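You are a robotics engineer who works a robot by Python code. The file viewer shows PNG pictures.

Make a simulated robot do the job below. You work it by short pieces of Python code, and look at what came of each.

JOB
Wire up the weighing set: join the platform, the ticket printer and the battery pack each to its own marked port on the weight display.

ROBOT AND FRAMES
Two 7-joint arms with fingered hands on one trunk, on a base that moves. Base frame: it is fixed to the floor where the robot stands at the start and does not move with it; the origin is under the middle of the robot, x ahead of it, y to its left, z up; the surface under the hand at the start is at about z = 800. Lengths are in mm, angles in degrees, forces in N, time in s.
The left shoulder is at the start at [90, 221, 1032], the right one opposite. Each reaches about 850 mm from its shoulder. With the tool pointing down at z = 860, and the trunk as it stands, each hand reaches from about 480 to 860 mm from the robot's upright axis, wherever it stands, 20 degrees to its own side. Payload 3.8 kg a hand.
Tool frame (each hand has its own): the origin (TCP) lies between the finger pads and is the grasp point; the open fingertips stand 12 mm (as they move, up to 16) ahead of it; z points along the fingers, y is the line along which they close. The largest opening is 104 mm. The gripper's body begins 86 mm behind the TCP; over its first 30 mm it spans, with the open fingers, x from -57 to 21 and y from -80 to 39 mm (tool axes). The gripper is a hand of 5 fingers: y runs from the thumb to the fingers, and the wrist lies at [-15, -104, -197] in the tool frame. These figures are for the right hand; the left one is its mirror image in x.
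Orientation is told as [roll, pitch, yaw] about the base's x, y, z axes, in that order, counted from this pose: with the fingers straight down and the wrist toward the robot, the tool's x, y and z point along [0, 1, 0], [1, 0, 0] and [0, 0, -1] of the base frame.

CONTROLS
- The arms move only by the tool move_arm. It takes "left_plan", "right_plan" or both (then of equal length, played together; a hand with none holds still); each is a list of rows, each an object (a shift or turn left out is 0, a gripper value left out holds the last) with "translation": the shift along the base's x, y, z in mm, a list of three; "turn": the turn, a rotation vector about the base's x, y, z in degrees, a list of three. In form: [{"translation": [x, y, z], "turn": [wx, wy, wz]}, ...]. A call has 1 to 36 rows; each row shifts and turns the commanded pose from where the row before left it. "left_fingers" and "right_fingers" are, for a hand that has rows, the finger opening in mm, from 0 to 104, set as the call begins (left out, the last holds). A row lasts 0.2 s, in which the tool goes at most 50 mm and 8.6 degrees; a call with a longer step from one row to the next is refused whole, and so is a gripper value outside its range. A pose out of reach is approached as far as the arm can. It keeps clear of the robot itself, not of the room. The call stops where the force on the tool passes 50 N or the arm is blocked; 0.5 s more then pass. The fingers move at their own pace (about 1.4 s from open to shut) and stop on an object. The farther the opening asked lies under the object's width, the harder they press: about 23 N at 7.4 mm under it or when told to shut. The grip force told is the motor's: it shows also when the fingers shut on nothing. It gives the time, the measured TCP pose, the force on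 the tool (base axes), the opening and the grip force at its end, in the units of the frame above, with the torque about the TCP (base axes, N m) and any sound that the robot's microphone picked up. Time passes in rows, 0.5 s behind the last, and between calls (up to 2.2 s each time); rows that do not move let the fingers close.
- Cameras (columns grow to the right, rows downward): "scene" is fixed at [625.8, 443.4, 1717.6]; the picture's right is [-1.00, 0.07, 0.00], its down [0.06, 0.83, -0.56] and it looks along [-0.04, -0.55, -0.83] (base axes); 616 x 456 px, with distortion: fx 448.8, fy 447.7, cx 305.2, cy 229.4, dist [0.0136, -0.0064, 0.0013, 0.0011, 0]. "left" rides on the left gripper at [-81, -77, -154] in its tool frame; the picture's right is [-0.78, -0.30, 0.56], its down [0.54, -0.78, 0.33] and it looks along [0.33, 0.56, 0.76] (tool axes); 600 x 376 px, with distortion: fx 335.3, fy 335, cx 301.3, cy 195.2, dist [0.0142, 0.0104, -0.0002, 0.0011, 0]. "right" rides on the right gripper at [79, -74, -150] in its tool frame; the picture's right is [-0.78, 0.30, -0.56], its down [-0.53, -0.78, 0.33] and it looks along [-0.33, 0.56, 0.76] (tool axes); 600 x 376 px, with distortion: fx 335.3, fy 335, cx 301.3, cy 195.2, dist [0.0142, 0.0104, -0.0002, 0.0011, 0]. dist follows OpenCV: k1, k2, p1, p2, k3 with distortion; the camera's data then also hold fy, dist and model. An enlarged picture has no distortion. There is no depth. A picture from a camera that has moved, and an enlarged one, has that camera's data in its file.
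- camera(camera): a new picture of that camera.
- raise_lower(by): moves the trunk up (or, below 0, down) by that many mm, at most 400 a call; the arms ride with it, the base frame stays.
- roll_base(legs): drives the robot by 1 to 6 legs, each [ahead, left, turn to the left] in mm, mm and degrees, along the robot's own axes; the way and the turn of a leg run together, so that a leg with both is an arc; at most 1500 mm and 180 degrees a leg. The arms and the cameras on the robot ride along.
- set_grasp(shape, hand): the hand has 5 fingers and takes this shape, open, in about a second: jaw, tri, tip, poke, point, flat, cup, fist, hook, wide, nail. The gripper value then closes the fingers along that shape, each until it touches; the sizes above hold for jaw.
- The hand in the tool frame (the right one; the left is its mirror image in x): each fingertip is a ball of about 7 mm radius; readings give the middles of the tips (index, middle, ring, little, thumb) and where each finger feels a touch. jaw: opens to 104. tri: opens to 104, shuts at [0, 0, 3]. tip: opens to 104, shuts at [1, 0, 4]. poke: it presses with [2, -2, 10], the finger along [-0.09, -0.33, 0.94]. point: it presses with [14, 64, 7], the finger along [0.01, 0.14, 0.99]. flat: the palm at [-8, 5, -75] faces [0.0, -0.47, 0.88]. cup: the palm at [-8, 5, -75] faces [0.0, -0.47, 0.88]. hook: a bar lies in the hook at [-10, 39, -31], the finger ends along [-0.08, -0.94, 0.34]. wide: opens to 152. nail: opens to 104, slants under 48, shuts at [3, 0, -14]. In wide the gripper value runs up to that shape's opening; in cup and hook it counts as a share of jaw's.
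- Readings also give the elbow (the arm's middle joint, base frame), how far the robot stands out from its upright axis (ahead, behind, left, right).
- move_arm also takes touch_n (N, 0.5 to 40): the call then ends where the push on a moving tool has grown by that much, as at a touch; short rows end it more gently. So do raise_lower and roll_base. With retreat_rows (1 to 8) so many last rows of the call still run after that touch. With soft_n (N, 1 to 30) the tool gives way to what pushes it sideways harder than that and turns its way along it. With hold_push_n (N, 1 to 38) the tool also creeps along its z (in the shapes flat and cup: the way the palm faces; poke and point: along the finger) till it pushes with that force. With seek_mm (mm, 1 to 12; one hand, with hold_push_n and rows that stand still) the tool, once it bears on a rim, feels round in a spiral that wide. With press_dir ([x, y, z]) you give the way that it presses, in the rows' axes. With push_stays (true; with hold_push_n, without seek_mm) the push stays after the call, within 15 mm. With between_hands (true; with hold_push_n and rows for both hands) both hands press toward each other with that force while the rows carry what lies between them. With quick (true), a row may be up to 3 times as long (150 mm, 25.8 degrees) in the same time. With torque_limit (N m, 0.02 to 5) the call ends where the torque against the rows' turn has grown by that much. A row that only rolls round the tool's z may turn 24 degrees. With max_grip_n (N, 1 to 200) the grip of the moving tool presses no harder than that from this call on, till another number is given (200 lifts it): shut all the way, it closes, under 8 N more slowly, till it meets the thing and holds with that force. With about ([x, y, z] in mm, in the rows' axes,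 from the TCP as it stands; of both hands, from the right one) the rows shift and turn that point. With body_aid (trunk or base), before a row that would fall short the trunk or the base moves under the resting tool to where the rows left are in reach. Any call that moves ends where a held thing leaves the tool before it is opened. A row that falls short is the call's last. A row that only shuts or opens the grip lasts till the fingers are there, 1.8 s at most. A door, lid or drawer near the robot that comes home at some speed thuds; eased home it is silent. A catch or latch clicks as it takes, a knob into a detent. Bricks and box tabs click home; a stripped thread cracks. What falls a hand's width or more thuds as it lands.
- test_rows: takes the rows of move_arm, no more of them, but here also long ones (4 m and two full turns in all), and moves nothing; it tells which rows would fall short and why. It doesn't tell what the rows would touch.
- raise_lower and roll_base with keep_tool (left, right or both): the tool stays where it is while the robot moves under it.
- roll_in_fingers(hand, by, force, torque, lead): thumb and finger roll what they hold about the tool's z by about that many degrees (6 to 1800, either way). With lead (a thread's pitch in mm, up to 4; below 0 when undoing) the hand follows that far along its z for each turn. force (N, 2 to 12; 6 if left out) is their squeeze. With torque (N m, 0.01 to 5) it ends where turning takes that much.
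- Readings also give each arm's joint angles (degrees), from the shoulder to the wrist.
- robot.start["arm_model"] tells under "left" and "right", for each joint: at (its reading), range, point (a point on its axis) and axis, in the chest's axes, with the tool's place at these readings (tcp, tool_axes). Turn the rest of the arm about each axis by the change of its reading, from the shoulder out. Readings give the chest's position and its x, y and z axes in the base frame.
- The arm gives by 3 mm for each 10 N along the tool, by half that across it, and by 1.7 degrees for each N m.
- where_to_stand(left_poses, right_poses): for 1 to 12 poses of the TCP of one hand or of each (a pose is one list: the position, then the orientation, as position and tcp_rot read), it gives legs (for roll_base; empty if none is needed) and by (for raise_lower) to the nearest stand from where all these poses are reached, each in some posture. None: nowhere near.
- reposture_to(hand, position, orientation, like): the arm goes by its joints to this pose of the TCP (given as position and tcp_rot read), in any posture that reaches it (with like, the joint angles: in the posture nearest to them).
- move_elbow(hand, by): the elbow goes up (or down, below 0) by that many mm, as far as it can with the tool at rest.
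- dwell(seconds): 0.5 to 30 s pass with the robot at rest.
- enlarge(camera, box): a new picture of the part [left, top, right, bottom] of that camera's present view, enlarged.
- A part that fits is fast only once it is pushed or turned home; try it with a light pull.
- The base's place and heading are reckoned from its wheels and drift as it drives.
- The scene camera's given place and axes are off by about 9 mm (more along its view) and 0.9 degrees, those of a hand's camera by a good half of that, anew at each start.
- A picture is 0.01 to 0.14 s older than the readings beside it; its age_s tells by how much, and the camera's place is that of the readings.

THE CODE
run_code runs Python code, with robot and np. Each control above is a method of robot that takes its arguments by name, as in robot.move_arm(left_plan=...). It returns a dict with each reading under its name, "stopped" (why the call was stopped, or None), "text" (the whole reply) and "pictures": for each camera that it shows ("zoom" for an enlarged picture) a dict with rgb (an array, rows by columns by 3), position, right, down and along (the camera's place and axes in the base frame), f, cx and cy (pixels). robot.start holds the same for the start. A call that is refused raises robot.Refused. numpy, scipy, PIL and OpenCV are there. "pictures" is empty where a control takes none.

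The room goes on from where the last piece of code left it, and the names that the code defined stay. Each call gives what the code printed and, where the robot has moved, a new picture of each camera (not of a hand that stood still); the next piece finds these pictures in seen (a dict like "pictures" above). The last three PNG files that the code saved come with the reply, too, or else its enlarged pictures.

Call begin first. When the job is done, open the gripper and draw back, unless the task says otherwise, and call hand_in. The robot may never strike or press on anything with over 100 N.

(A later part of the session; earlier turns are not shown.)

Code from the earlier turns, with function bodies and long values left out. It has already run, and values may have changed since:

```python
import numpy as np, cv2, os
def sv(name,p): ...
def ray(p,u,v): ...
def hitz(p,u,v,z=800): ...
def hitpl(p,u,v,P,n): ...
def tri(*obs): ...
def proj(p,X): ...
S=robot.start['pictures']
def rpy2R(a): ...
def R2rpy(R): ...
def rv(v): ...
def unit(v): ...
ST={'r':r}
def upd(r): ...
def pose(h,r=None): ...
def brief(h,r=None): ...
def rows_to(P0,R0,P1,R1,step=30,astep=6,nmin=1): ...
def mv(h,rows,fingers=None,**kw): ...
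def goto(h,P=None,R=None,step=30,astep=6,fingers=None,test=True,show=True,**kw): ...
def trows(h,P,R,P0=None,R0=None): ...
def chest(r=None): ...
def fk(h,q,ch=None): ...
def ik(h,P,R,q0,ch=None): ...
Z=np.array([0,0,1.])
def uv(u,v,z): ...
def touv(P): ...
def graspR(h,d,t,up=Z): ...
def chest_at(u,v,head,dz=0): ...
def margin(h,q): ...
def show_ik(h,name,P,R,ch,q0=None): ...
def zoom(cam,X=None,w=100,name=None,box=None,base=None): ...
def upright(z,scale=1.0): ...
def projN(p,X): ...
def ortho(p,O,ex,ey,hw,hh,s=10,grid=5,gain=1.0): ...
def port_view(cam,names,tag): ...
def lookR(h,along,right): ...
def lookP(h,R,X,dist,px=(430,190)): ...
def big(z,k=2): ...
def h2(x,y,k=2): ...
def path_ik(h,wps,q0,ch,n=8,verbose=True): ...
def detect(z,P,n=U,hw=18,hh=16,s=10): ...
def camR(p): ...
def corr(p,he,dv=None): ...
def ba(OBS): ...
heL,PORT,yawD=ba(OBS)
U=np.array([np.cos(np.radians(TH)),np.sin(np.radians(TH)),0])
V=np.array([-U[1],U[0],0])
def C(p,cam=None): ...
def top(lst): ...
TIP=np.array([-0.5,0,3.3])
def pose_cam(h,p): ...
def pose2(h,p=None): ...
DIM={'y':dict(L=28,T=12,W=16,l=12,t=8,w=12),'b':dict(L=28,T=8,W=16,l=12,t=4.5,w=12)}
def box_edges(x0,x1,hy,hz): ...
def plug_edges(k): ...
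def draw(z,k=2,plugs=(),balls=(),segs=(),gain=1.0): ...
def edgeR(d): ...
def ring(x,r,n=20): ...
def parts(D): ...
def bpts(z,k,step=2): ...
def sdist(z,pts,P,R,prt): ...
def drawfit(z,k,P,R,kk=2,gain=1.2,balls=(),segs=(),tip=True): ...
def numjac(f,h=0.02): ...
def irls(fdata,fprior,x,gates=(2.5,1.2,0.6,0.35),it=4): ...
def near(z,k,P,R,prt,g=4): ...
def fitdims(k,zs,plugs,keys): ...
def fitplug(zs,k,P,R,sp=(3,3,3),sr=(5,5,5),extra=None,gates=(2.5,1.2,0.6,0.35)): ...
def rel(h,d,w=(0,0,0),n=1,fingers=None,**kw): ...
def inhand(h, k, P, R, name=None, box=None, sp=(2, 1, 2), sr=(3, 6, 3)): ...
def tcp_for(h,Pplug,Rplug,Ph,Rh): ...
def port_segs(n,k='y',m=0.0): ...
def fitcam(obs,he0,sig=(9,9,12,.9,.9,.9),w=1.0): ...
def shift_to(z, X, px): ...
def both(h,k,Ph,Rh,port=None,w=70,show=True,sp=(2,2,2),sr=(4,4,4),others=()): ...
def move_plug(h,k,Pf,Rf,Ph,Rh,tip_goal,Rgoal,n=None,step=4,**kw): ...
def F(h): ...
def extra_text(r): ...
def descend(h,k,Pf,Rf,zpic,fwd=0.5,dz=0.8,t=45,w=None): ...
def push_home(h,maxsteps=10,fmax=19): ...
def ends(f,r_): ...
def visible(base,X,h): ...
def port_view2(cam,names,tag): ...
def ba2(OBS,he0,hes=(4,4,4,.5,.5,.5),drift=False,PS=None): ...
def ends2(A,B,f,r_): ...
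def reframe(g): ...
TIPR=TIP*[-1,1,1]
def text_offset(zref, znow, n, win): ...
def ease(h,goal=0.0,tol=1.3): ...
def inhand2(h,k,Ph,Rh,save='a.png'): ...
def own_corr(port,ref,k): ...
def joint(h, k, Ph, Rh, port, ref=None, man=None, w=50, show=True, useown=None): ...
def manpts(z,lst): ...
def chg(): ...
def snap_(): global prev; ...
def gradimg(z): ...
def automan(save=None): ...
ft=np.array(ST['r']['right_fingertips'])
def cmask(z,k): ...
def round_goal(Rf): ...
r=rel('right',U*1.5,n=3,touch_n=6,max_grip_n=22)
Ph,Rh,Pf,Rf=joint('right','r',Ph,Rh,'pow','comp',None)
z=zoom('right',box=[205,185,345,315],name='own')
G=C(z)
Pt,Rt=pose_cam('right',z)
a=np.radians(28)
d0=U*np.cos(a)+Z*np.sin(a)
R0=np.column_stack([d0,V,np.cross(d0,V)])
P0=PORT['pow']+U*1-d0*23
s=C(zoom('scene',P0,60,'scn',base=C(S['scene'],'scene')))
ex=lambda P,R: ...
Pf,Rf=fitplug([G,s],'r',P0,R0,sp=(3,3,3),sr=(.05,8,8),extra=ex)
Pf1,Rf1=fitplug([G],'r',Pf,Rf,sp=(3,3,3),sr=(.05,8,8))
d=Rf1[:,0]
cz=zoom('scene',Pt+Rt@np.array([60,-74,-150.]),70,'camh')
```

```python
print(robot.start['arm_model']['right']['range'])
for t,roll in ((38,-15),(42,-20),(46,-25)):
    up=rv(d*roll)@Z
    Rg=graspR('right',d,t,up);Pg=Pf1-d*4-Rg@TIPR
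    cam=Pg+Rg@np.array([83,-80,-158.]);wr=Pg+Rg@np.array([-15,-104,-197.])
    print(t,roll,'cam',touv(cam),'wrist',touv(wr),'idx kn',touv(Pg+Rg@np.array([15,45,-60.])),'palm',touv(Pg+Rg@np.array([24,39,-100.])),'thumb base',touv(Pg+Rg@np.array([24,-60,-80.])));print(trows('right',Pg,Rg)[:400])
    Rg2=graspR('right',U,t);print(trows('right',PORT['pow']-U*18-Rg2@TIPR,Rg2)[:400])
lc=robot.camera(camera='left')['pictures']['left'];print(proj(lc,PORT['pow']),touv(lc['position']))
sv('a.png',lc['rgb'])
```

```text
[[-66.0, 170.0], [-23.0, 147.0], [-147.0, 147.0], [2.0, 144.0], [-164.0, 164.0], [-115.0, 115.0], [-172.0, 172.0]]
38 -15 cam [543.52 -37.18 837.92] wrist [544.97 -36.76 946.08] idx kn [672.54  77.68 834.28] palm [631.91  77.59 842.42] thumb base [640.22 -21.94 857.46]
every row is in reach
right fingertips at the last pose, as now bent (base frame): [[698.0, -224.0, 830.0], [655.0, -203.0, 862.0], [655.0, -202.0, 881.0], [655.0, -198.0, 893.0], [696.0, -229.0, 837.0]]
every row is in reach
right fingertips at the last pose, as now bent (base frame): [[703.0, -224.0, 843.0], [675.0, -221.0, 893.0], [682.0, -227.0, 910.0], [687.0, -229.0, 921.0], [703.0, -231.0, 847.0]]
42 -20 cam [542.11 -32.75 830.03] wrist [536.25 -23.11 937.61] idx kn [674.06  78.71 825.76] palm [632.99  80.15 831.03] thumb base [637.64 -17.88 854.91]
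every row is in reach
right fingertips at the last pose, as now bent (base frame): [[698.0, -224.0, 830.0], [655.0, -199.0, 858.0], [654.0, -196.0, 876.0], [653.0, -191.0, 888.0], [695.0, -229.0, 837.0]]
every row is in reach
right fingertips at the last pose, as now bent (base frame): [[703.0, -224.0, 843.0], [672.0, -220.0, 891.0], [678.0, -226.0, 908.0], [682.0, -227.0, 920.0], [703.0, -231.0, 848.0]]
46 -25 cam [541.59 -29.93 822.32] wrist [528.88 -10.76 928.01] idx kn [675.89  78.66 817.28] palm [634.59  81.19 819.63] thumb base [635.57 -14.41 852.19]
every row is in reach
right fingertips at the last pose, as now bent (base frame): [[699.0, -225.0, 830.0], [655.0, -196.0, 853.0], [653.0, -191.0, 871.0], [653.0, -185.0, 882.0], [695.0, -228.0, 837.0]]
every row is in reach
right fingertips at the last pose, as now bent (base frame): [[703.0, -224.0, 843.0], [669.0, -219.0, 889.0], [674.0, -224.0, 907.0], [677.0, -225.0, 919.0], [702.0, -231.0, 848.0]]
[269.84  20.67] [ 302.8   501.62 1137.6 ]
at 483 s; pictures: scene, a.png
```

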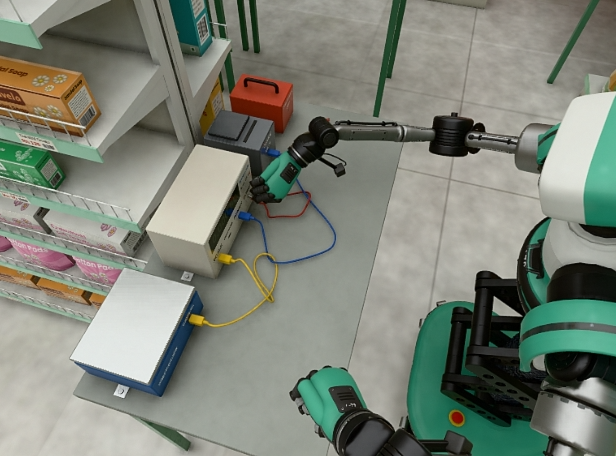

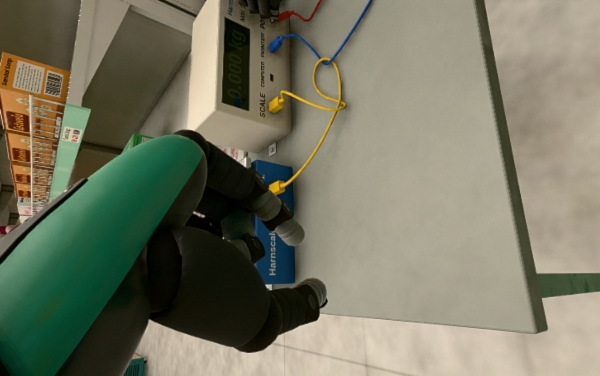

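```python
r=mv('right',[{'translation':[0,0,1.0]}]*3,fingers=24,max_grip_n=6);brief('right')
Phang,Rhang=(Pf+Pf1)/2,Rf1
d=Rhang[:,0];upv=unit(rv(d*-13)@unit(Z-(Z@d)*d))
Rg=graspR('right',d,38,upv);Pg=Phang-d*4-Rg@TIPR
goto('right',Pg+upv*16,Rg,step=3,astep=2.5,touch_n=2);brief('right');print(ST['r']['right_fingertips'])
z=zoom('right',box=[205,185,345,315],name='own');G=C(z);Pt,Rt=pose_cam('right',z)
s=C(zoom('scene',Phang,60,'scn',base=C(S['scene'],'scene')))
Pf,Rf=fitplug([G],'r',Phang,Rhang,sp=(2,2,2),sr=(.05,4,4))
ft=np.array(ST['r']['right_fingertips']);bl=[(Pt+Rt@ft[0],7),(Pt+Rt@ft[4],7)]
sv('a.png',drawfit(G,'r',Pf,Rf,gain=1.5,balls=bl));sv('b.png',drawfit(s,'r',Phang,Rhang,balls=bl))
```

```text
right t 483.7 stop: None P [698.5, -221.9, 854.6] rpy [-48.6, -0.1, 73.2] F [0.0, 0.7, 0.5] w 21.6 gf 0.0 q [78.0, 24.6, -49.7, 73.5, 72.9, -50.1, -80.8] elb [220.2, -332.3, 917.9]
right t 487.2 stop: None P [688.6, -221.1, 846.4] rpy [-67.3, 11.3, 65.5] F [0.1, 0.2, 0.2] w 22.1 gf 0.1 q [70.8, 28.5, -54.4, 89.3, 38.2, -41.3, -64.2] elb [192.2, -341.4, 891.2]
   err [ 0.84 -3.55 -2.47] rot 0.27
right t 487.2 stop: None P [688.6, -221.1, 846.4] rpy [-67.3, 11.3, 65.5] F [0.1, 0.2, 0.2] w 22.1 gf 0.1 q [70.8, 28.5, -54.4, 89.3, 38.2, -41.3, -64.2] elb [192.2, -341.4, 891.2]
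[[0.0, 19.5, 4.2], [-8.1, -4.2, -46.5], [-25.3, -7.2, -56.5], [-36.3, -9.5, -62.1], [0.6, -19.8, 3.1]]
Traceback (most recent call last):
  File "code112", line 8, in <module>
    Pf,Rf=fitplug([G],'r',Phang,Rhang,sp=(2,2,2),sr=(.05,4,4))
          ~~~~~~~^^^^^^^^^^^^^^^^^^^^^^^^^^^^^^^^^^^^^^^^^^^^^
  File "code27", line 7, in fitplug
    x,sd,st=irls(fd,fp,np.zeros(6),gates);print('fit dx',x,'sd',sd,st);return PR(x)
            ~~~~^^^^^^^^^^^^^^^^^^^^^^^^^
  File "code26", line 9, in irls
    ds=fdata(x);w=np.concatenate([np.where(np.abs(d)<g,(1-(d/g)**2),0)/0.12*np.sqrt(25/max((np.abs(d)<g).sum(),25)) for d in ds])
                  ~~~~~~~~~~~~~~^^^^^^^^^^^^^^^^^^^^^^^^^^^^^^^^^^^^^^^^^^^^^^^^^^^^^^^^^^^^^^^^^^^^^^^^^^^^^^^^^^^^^^^^^^^^^^^^^
ValueError: need at least one array to concatenate
at 487 s; pictures: scene, right, 763_zoom.png, 764_zoom.png
```

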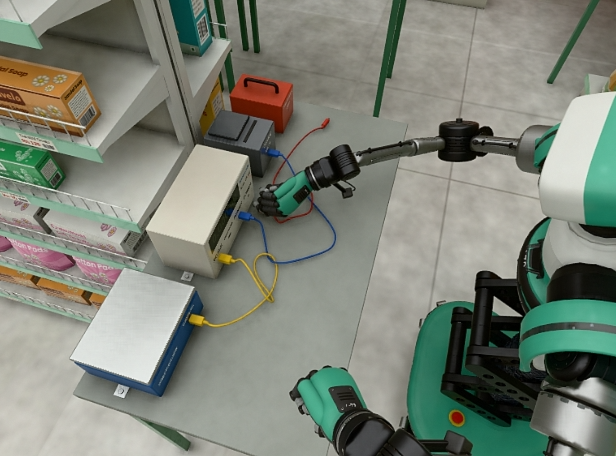

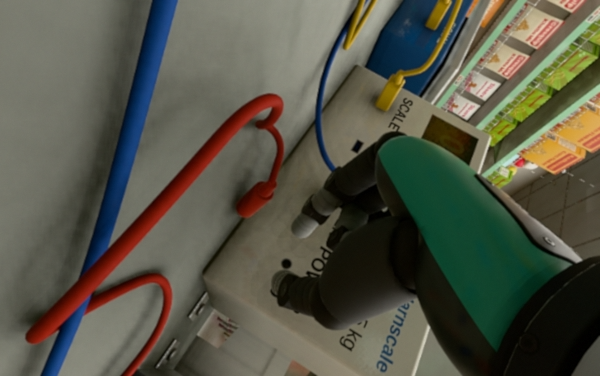

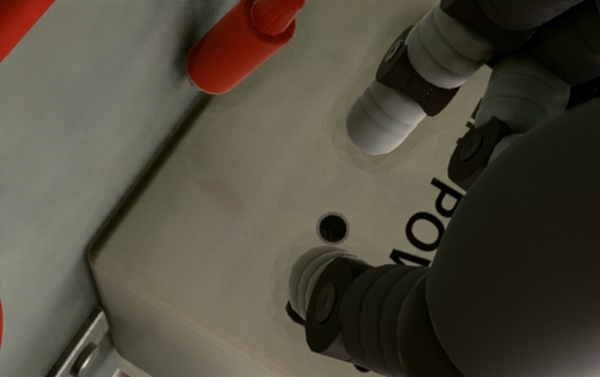

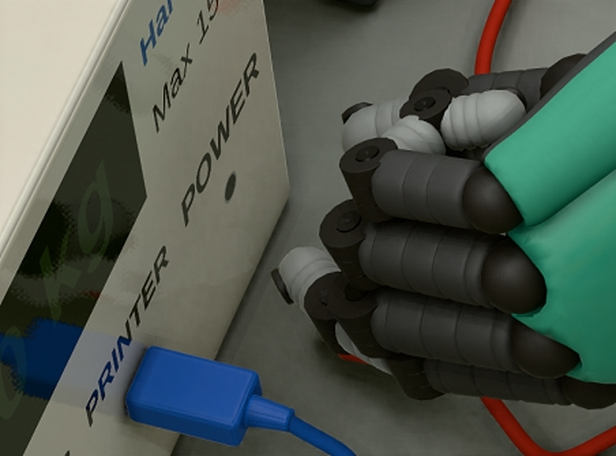

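```python
Rg=graspR('right',U,48)
goto('right',uv(690,10,900),Rg,step=10,astep=4,touch_n=4);brief('right')
rc=robot.camera(camera='right')['pictures']['right']
X0=uv(720,35,807)
z=zoom('right',X0,200,'own',base=rc);s=zoom('scene',X0,90,'scn')
sv('a.png',big(z) if False else z['rgb']);sv('b.png',s['rgb'])
```

```text
right t 490.2 stop: None P [651.4, -225.1, 902.7] rpy [-48.2, 0.1, 70.1] F [1.0, 0.9, -0.3] w 22.1 gf 0.0 q [77.1, 32.0, -46.8, 89.5, 67.6, -56.3, -66.9] elb [192.8, -358.7, 922.4]
   err [-0.9   0.08  2.7 ] rot 0.22
right t 490.2 stop: None P [651.4, -225.1, 902.7] rpy [-48.2, 0.1, 70.1] F [1.0, 0.9, -0.3] w 22.1 gf 0.0 q [77.1, 32.0, -46.8, 89.5, 67.6, -56.3, -66.9] elb [192.8, -358.7, 922.4]
at 490 s; pictures: scene, right, a.png, b.png
```

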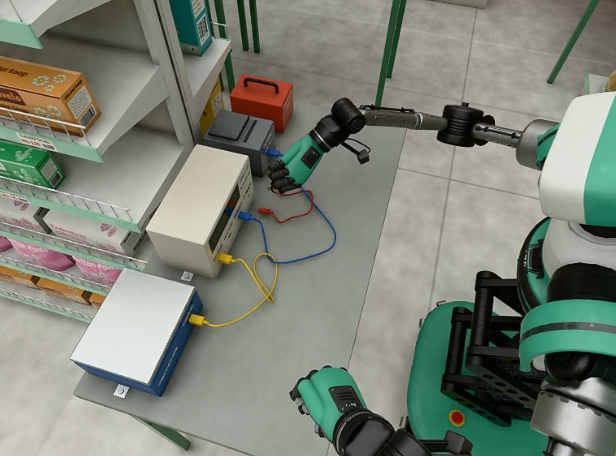

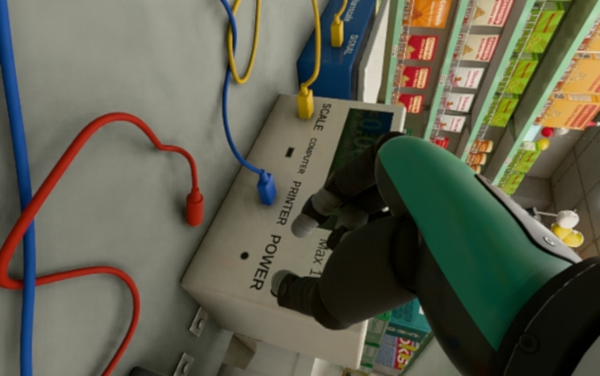

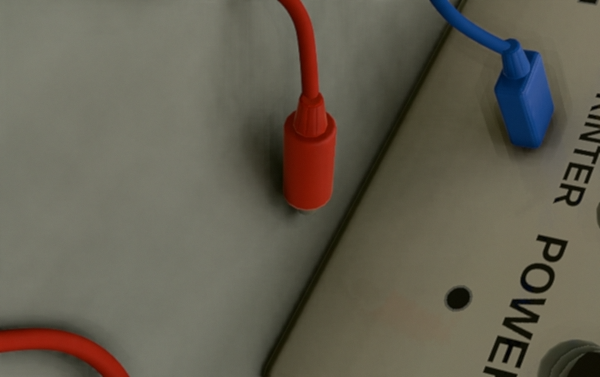

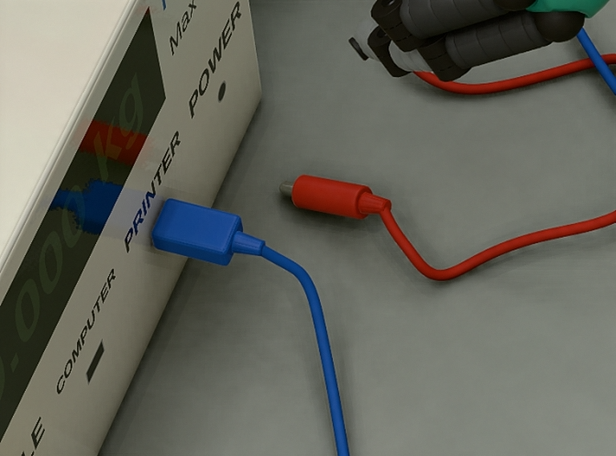

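```python
G=C(z);sc=C(zoom('scene',X0,90,'scn',base=None))
def ray(q,px):
    v=unit(np.array(q['along'])+np.array(q['right'])*(px[0]-q['cx'])/q['f']+np.array(q['down'])*(px[1]-q['cy'])/q['f']);return np.array(q['position']),v
def tri2(lst):
    A=np.zeros((3,3));b=np.zeros(3)
    for q,px in lst:
        o,v=ray(q,px);M=np.eye(3)-np.outer(v,v);A+=M;b+=M@o
    return np.linalg.solve(A,b)
cen=tri2([(G,(310,160)),(sc,(331,197))]);tail=tri2([(G,(311,98)),(sc,(388,207))])
print(touv(cen),touv(tail))
d=unit(cen-tail);R0=np.column_stack([d,unit(np.cross(Z,d)),np.cross(d,unit(np.cross(Z,d)))])
Pf,Rf=fitplug([G,sc],'r',cen,R0,sp=(3,3,3),sr=(.05,10,10))
print(touv(Pf),touv(Rf[:,0]),np.degrees(np.arcsin(Rf[2,0])))
sv('a.png',drawfit(G,'r',Pf,Rf,gain=1.5));sv('b.png',drawfit(sc,'r',Pf,Rf))
```

```text
[712.04  35.97 810.53] [688.72  39.23 818.22]
fit dx [-0.97 -0.59 -0.2  -0.    0.49 -1.17] sd [0.1  0.04 0.03 0.05 0.14 0.16] [(128, 0.14), (73, 0.19)]
[710.99  35.52 810.64] [ 0.94 -0.15 -0.32] -18.562662942316678
at 490 s; pictures: a.png, b.png
```

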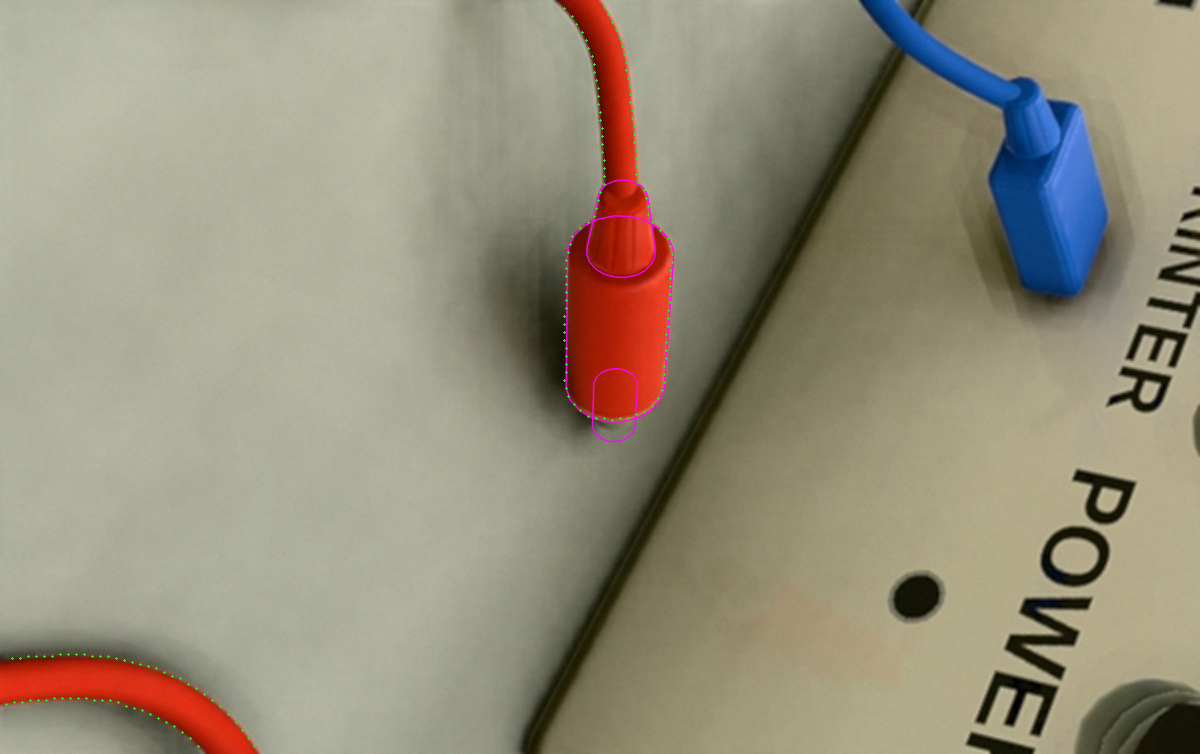

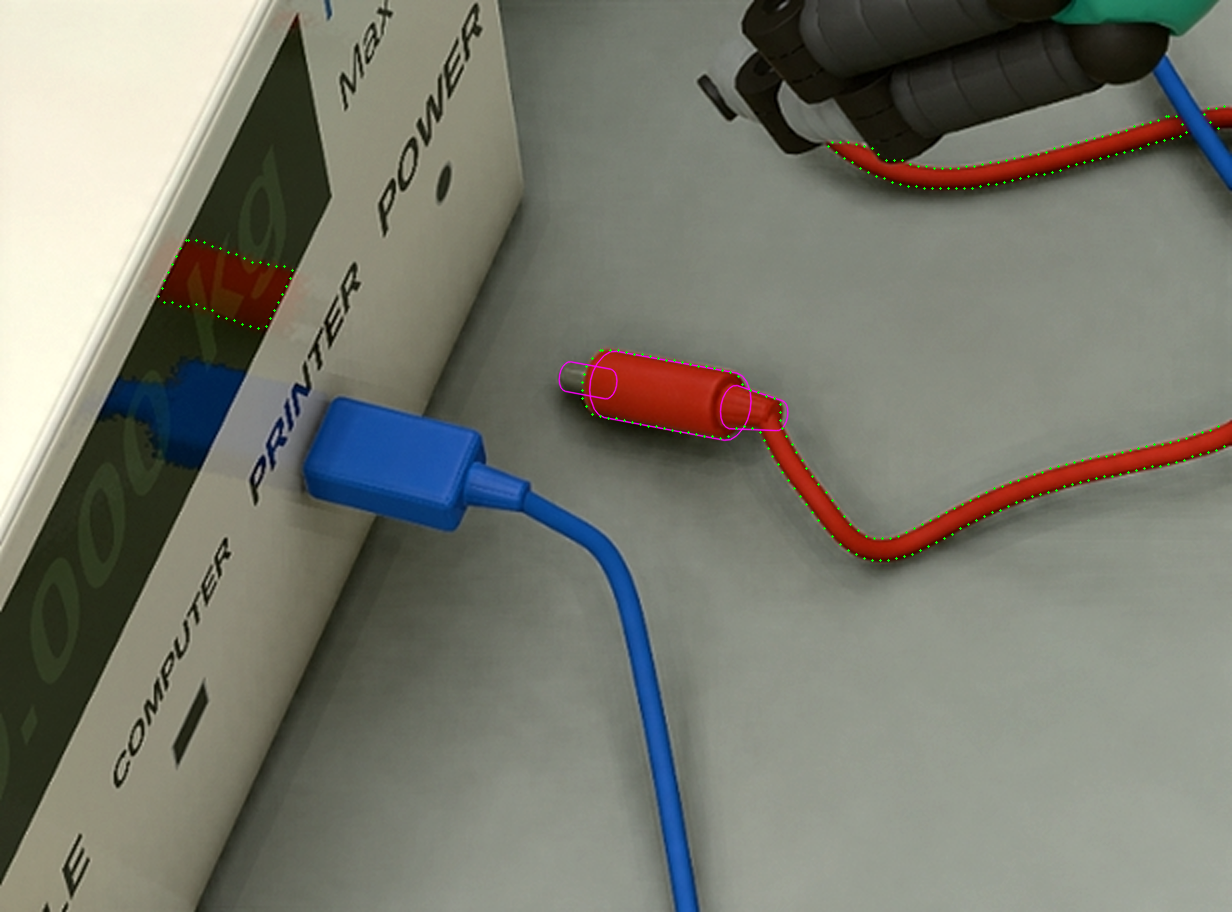

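```python
def ray(p,u,v):
    x=np.array([(u-p['cx'])/p['f'],(v-p['cy'])/p.get('fy',p['f'])])
    if p.get('dist') is not None:
        K=np.array([[p['f'],0,p['cx']],[0,p.get('fy',p['f']),p['cy']],[0,0,1.]])
        x=cv2.undistortPoints(np.array([[[u,v]]],float),K,np.array(p['dist'],float))[0,0]
    return np.array(p['position'],float),unit(np.array(p['along'])+np.array(p['right'])*x[0]+np.array(p['down'])*x[1])
print(tri((G,310,160),(sc,331,197)), cen)
Pl,Rl=Pf,Rf
d=Rl[:,0];upv=unit(rv(d*7)@unit(Z-(Z@d)*d))
MID=np.array([0.3,0,3.65])
Rg=graspR('right',d,52,upv);Pg=Pl-d*3-Rg@MID
print(touv(Pg),'thumb',touv(Pg+Rg@[0,-19,3]),'idx',touv(Pg+Rg@[0,19,4]),'pip',touv(Pg+Rg@[10,44,-35]),'little',touv(Pg+Rg@[-56,20,-40]))
print(trows('right',Pg,Rg)[:60])
goto('right',Pg+Z*60-U*5,Rg,step=10,astep=4,touch_n=3,fingers=19)
goto('right',Pg+Z*20,Rg,step=5,astep=4,touch_n=2)
def look_rel(P,R,box=[205,185,345,315],sp=(2,2,2),sr=(.05,3,3),scene=True):
    z=zoom('right',box=box,name='own');G=C(z);Pt,Rt=pose_cam('right',z)
    Pf,Rf=fitplug([G],'r',P,R,sp=sp,sr=sr)
    ft=np.array(ST['r']['right_fingertips']);bl=[(Pt+Rt@ft[0],7),(Pt+Rt@ft[4],7)]
    print('index rel plug',Rf.T@(bl[0][0]-Pf),'thumb',Rf.T@(bl[1][0]-Pf),'mid',Rf.T@((bl[0][0]+bl[1][0])/2-Pf))
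    sv('a.png',drawfit(G,'r',Pf,Rf,gain=1.5,balls=bl))
    if scene:
        s=C(zoom('scene',P,70,'scn',base=C(S['scene'],'scene')));sv('b.png',drawfit(s,'r',Pf,Rf,balls=bl))
    return Pf,Rf,Pt,Rt
Pf,Rf,Pt,Rt=look_rel(Pl,Rl)
```

```text
(array([ 681.86, -208.25,  810.53]), [0.33, 0.33]) [ 681.86 -208.25  810.53]
[706.39  35.96 814.79] thumb [704.32  17.42 810.1 ] idx [712.36  54.4  813.66] pip [687.48  81.58 843.47] little [733.2   43.24 880.85]
every row is in reach
right fingertips at the last pose, as 
right t 492.3 stop: None P [671.6, -203.3, 873.1] rpy [-33.0, -6.5, 58.5] F [0.1, -0.3, 1.0] w 17.1 gf 0.2 q [79.0, 23.8, -47.6, 79.3, 64.5, -59.3, -50.5] elb [223.2, -330.8, 924.2]
   err [-0.24  1.34 -1.69] rot 0.37
right t 494.5 stop: None P [678.5, -206.2, 836.5] rpy [-33.5, -6.7, 58.7] F [0.4, 1.0, -0.8] w 17.1 gf 0.1 q [76.6, 24.1, -49.6, 77.2, 64.9, -54.2, -53.3] elb [220.5, -331.5, 914.6]
   err [1.96 0.13 1.71] rot 0.2
fit dx [-1.01 -0.49  1.03  0.    0.41  0.8 ] sd [0.86 0.41 0.21 0.05 0.23 0.37] [(130, 0.1)]
index rel plug [-5.87 16.77 21.59] thumb [ -7.94 -16.91  17.92] mid [-6.9  -0.07 19.76]
at 494 s; pictures: scene, right, a.png, b.png
```

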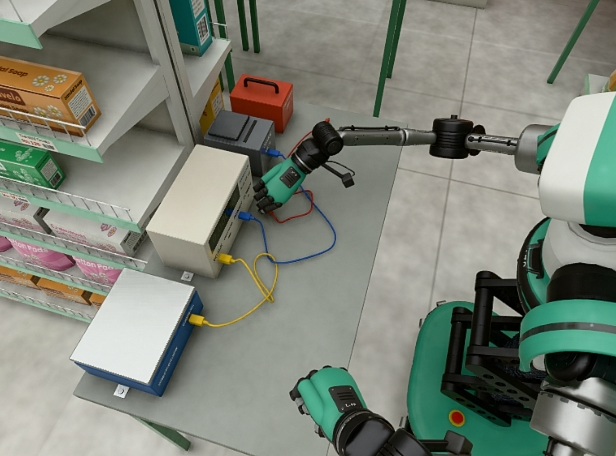

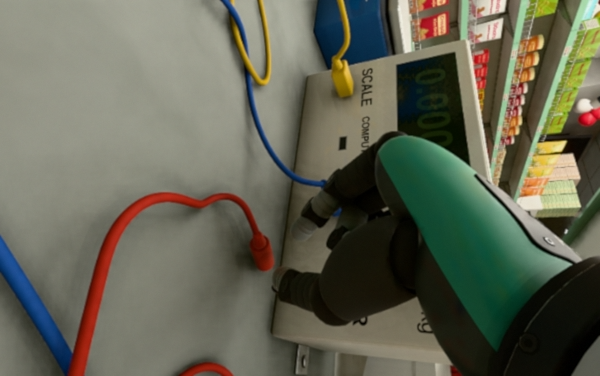

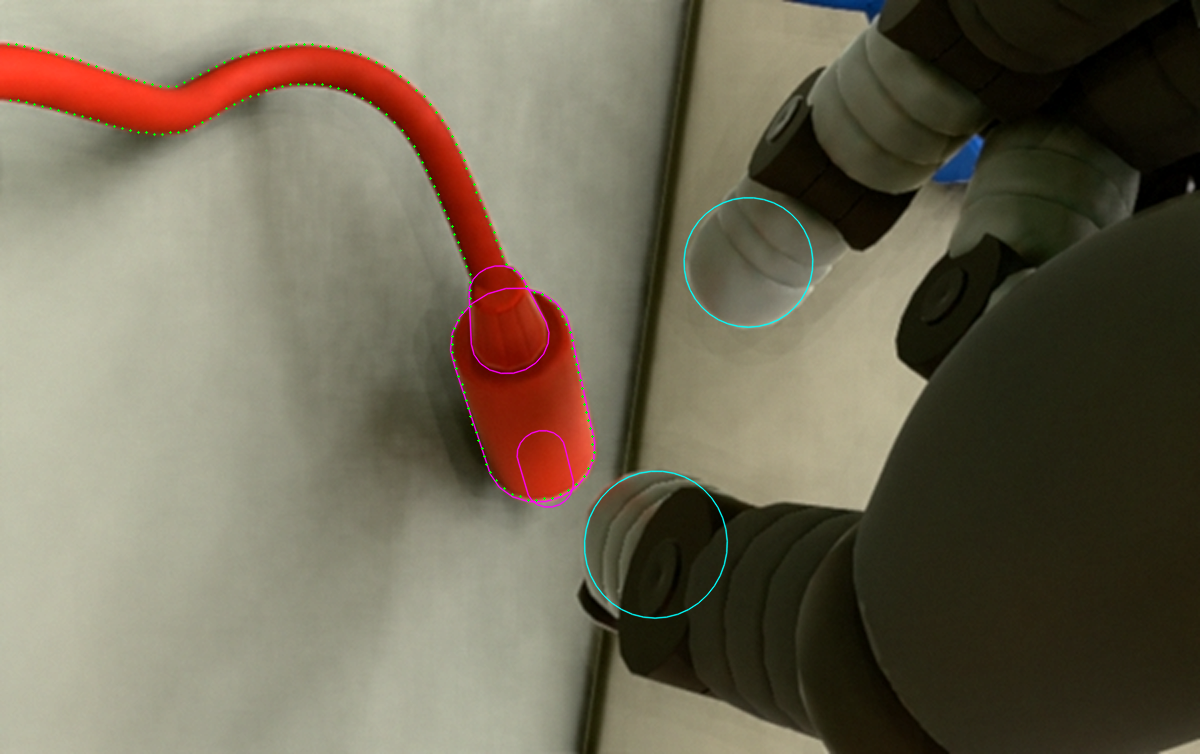

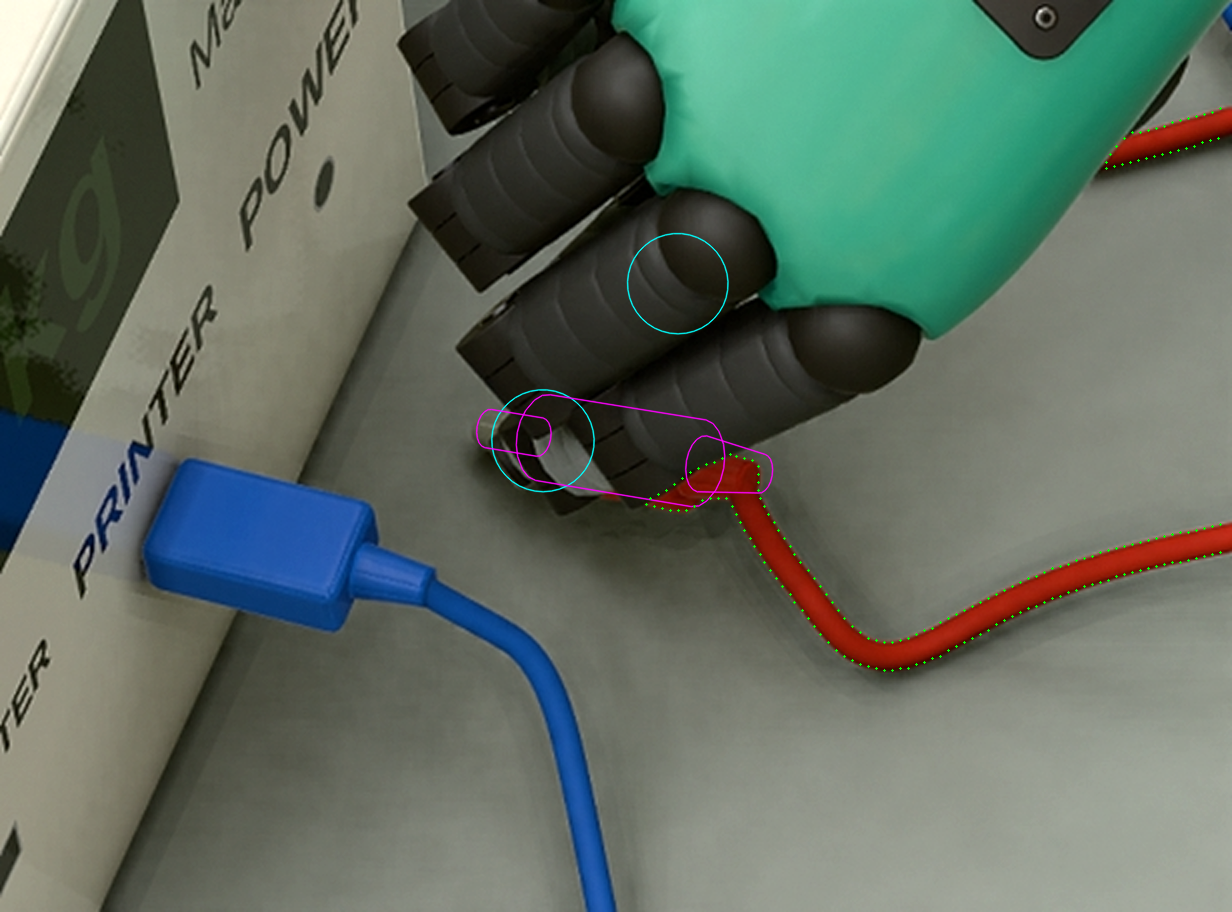

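```python
dm=Rf@np.array([2.9,0.07,-20.0]);print(touv(dm))
r=rel('right',dm,n=10,touch_n=2);brief('right');print(F('right'),extra_text(r))
Pf,Rf,Pt,Rt=look_rel(Pf,Rf)
```

```text
[ -3.72   0.58 -19.86]
right t 496.8 stop: None P [676.2, -205.6, 814.2] rpy [-33.6, -6.8, 58.7] F [-1.1, 0.2, -0.1] w 17.1 gf 0.1 q [74.5, 24.3, -50.0, 77.4, 64.2, -52.3, -53.8] elb [213.7, -331.8, 905.3]
[-1.1  -0.19 -0.1 ] []
fit dx [ 0.38 -1.33 -0.85  0.   -0.44 -1.51] sd [0.83 0.39 0.11 0.05 0.19 0.46] [(106, 0.11)]
index rel plug [-2.83 16.42  1.98] thumb [ -4.08 -17.3   -1.7 ] mid [-3.46 -0.44  0.14]
at 497 s; pictures: scene, right, a.png, b.png
```

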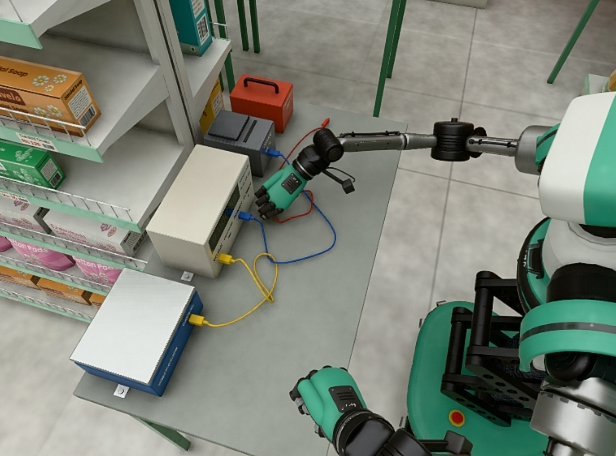

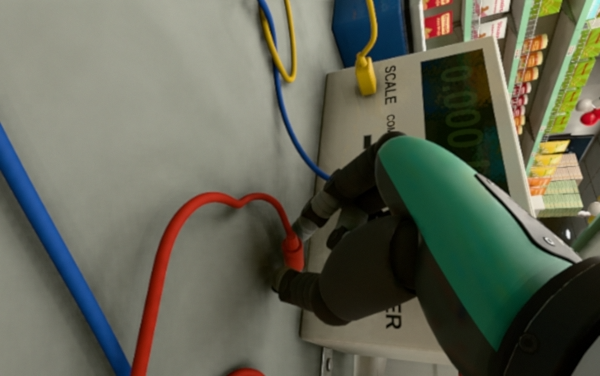

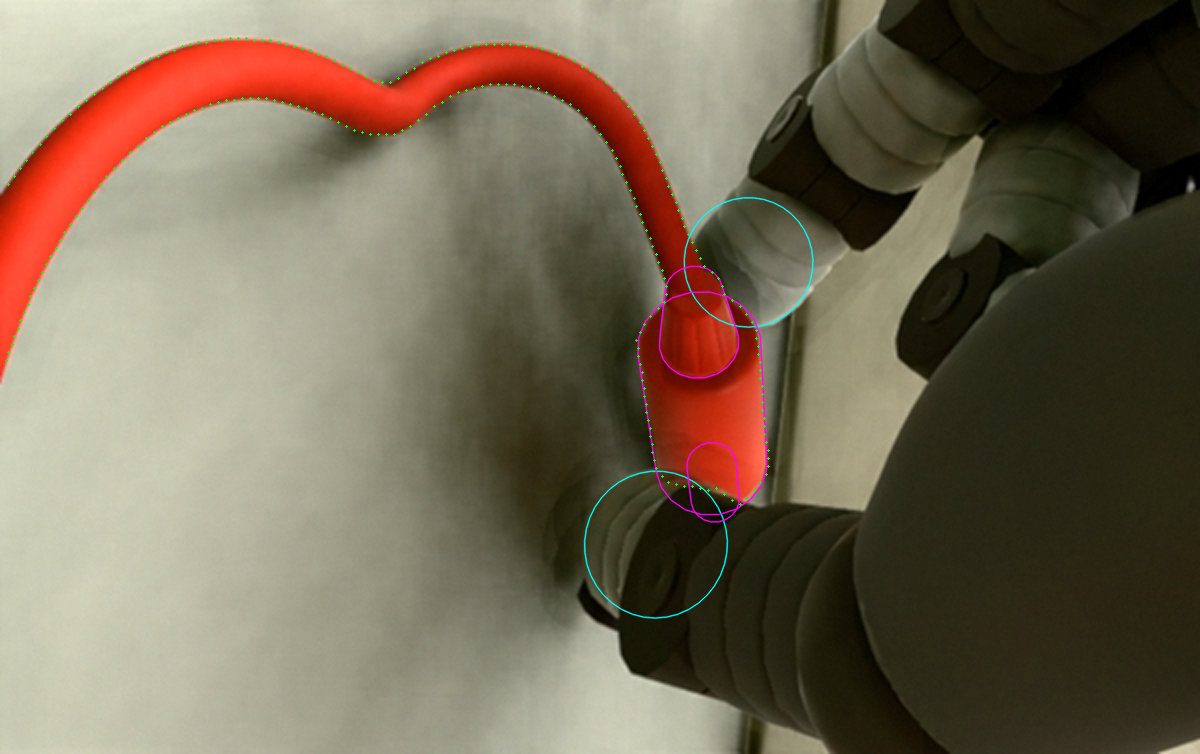

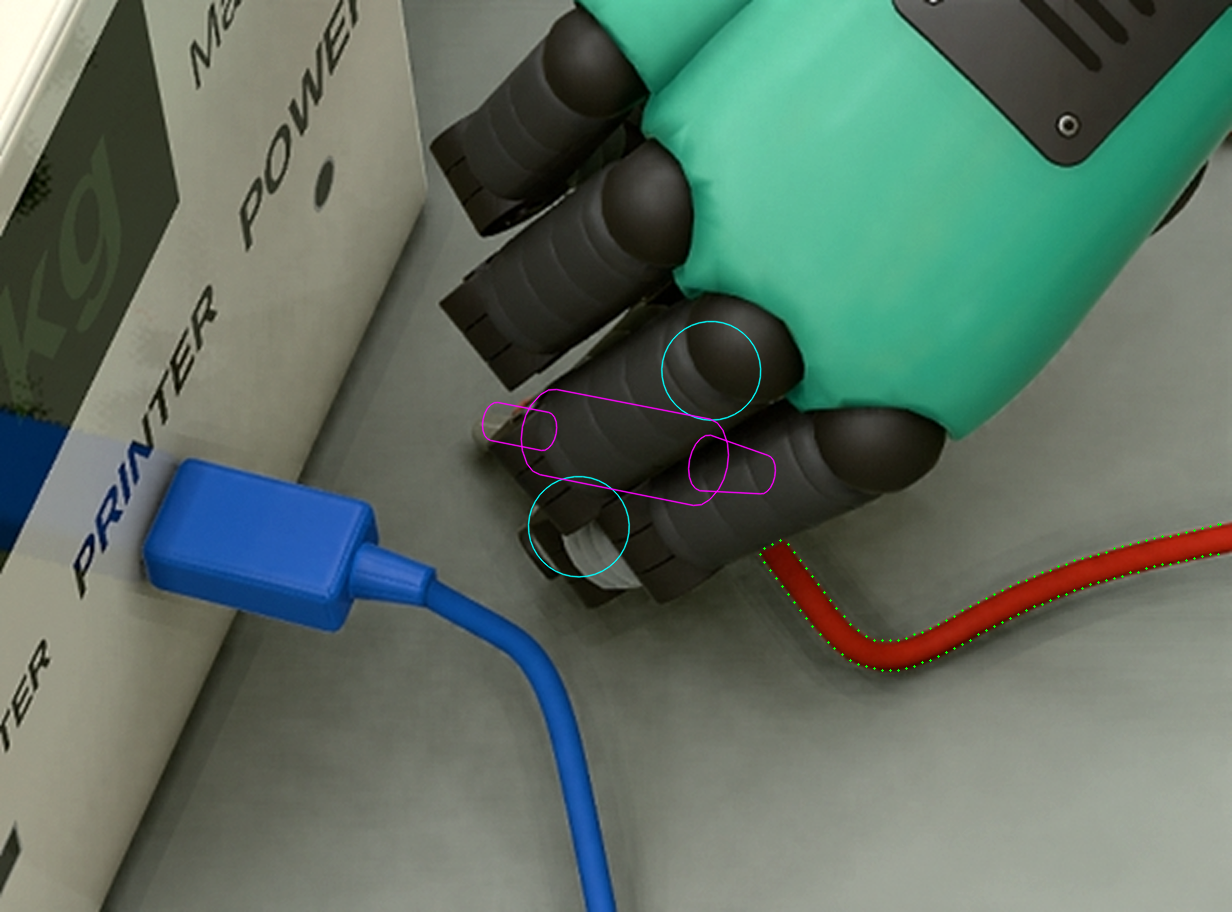

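```python
r=rel('right',Rf@np.array([-0.3,0.3,-1.0]),n=2,touch_n=1.5);brief('right');print(F('right'),extra_text(r))
r=mv('right',[{}]*12,fingers=0,max_grip_n=6);brief('right');print(F('right'),extra_text(r))
Pf,Rf,Pt,Rt=look_rel(Pf,Rf,scene=False)
```

```text
right t 497.4 stop: None P [674.7, -205.7, 813.9] rpy [-33.6, -6.8, 58.7] F [0.2, 0.0, 1.1] w 17.3 gf 0.1 q [74.4, 24.2, -50.1, 77.3, 64.1, -52.1, -53.8] elb [212.6, -329.2, 903.6]
    {'right_touch': [None, None, None, None, [3.1, -21.1, 12.5]]}
[0.19 0.07 1.1 ] []
right t 500.4 stop: None P [674.7, -205.6, 813.6] rpy [-33.6, -6.8, 58.7] F [-0.06, 0.22, 0.05] w 7.2 gf 3.2 q [74.4, 24.2, -50.1, 77.3, 64.1, -52.1, -53.8] elb [212.6, -329.2, 903.6]
    {'right_touch': [[0.5, 6.3, 4.1], None, None, None, [-0.4, -6.8, 2.5]]}
[-0.13  0.19  0.05] []
fit dx [ 0.22  1.06 -0.34 -0.   -0.73 -2.07] sd [0.81 0.46 0.12 0.05 0.34 1.03] [(81, 0.11)]
index rel plug [-5.14 12.14 -0.94] thumb [ -3.59 -10.52  -2.41] mid [-4.37  0.81 -1.67]
at 500 s; pictures: scene, right, a.png
```

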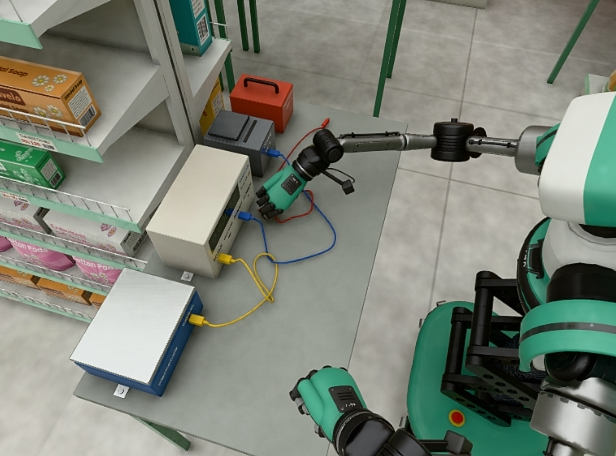

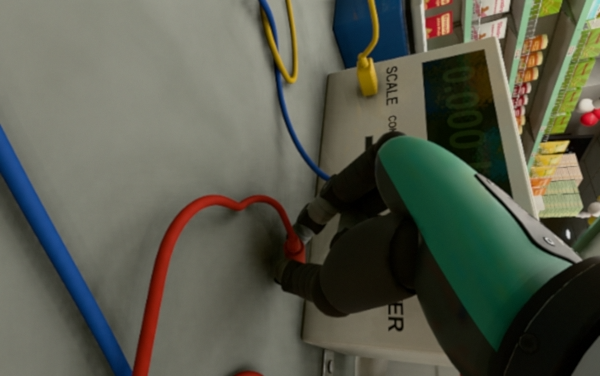

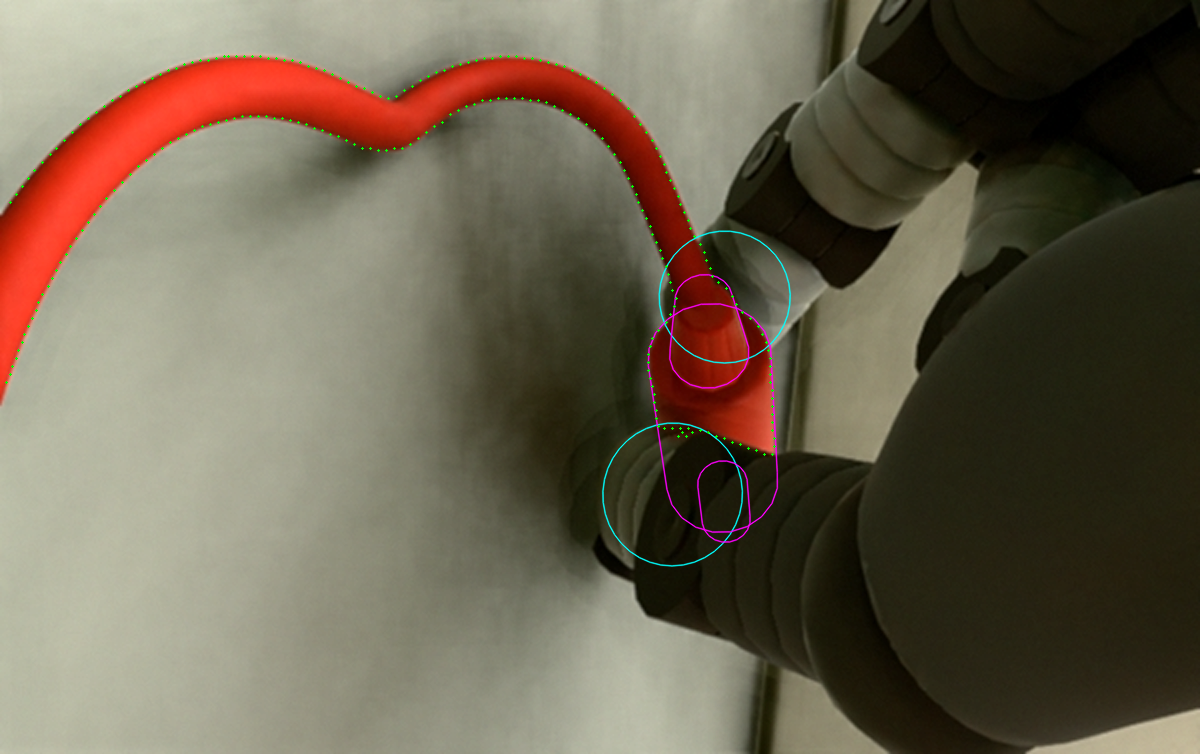

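```python
def ih(Pf,Rf,Pt,Rt): return Rt.T@(Pf-Pt),Rt.T@Rf
def look_ih(Ph,Rh,**kw):
    P,R=pose('right');Pf,Rf,Pt,Rt=look_rel(P+R@Ph,R@Rh,**kw);a,b=ih(Pf,Rf,Pt,Rt)
    print('in hand',a,'axis',b[:,0],'t',np.degrees(np.arcsin(b[2,0])));return a,b
Ph,Rh=ih(Pf,Rf,Pt,Rt);print(Ph,Rh[:,0])
r=rel('right',Z*6,n=4);brief('right')
r=mv('right',[{}]*8,max_grip_n=10);brief('right');print(ST['r']['right_fingertips'])
Ph,Rh=look_ih(Ph,Rh,scene=False)
r=mv('right',[{}]*10,max_grip_n=14);brief('right');print(ST['r']['right_fingertips'])
Ph,Rh=look_ih(Ph,Rh,scene=False)
```

```text
[-3.55 -1.13  6.11] [-0.63 -0.04  0.78]
right t 501.7 stop: None P [673.8, -205.9, 821.5] rpy [-33.6, -6.8, 58.7] F [0.4, -1.1, -0.7] w 7.2 gf 3.2 q [74.8, 24.4, -49.9, 78.0, 64.1, -52.9, -53.3] elb [212.0, -336.3, 905.6]
    {'right_touch': [[0.7, 5.8, 4.3], None, None, None, [0.1, -5.8, 2.8]]}
right t 503.4 stop: None P [673.9, -205.8, 821.6] rpy [-33.5, -6.7, 58.7] F [-0.04, 0.13, -0.16] w 9.2 gf 5.2 q [74.8, 24.4, -49.9, 77.9, 64.1, -52.9, -53.3] elb [214.1, -333.2, 906.5]
    {'right_touch': [[0.3, 6.0, 2.7], None, None, None, [-0.4, -6.1, 2.2]]}
[[1.3, 11.0, 4.1], [-7.9, -3.5, -55.7], [-24.6, -4.5, -62.0], [-36.0, -6.4, -68.6], [1.2, -11.7, 3.8]]
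fit dx [ 2.53  2.35 -1.15 -0.    0.11 -4.09] sd [0.83 0.53 0.13 0.05 0.33 1.13] [(84, 0.13)]
index rel plug [-7.28 10.68 -0.98] thumb [ -4.86 -11.73  -3.65] mid [-6.07 -0.52 -2.32]
in hand [-4.36 -0.23  7.27] axis [-0.63 -0.11  0.77] t 50.18566806501891
right t 505.5 stop: None P [673.9, -205.8, 821.6] rpy [-33.6, -6.7, 58.6] F [0.2, 0.17, -0.24] w 8.7 gf 6.7 q [74.8, 24.4, -49.9, 77.9, 64.1, -52.9, -53.3] elb [214.1, -333.2, 906.5]
    {'right_touch': [[0.3, 5.9, 2.8], None, None, None, [-0.1, -6.3, 1.8]]}
[[1.3, 11.0, 4.1], [-8.0, -2.5, -57.6], [-25.8, -5.1, -64.8], [-37.3, -5.9, -70.6], [-0.3, -12.6, 2.5]]
fit dx [ 2.15  1.67 -0.71 -0.   -0.79 -2.01] sd [0.78 0.57 0.12 0.05 0.35 1.17] [(81, 0.11)]
index rel plug [-8.72 10.24 -1.22] thumb [ -5.42 -13.23  -2.07] mid [-7.07 -1.5  -1.65]
in hand [-5.3  -0.16  7.88] axis [-0.64 -0.15  0.75] t 48.75980085026199
at 506 s; pictures: scene, right, a.png
```

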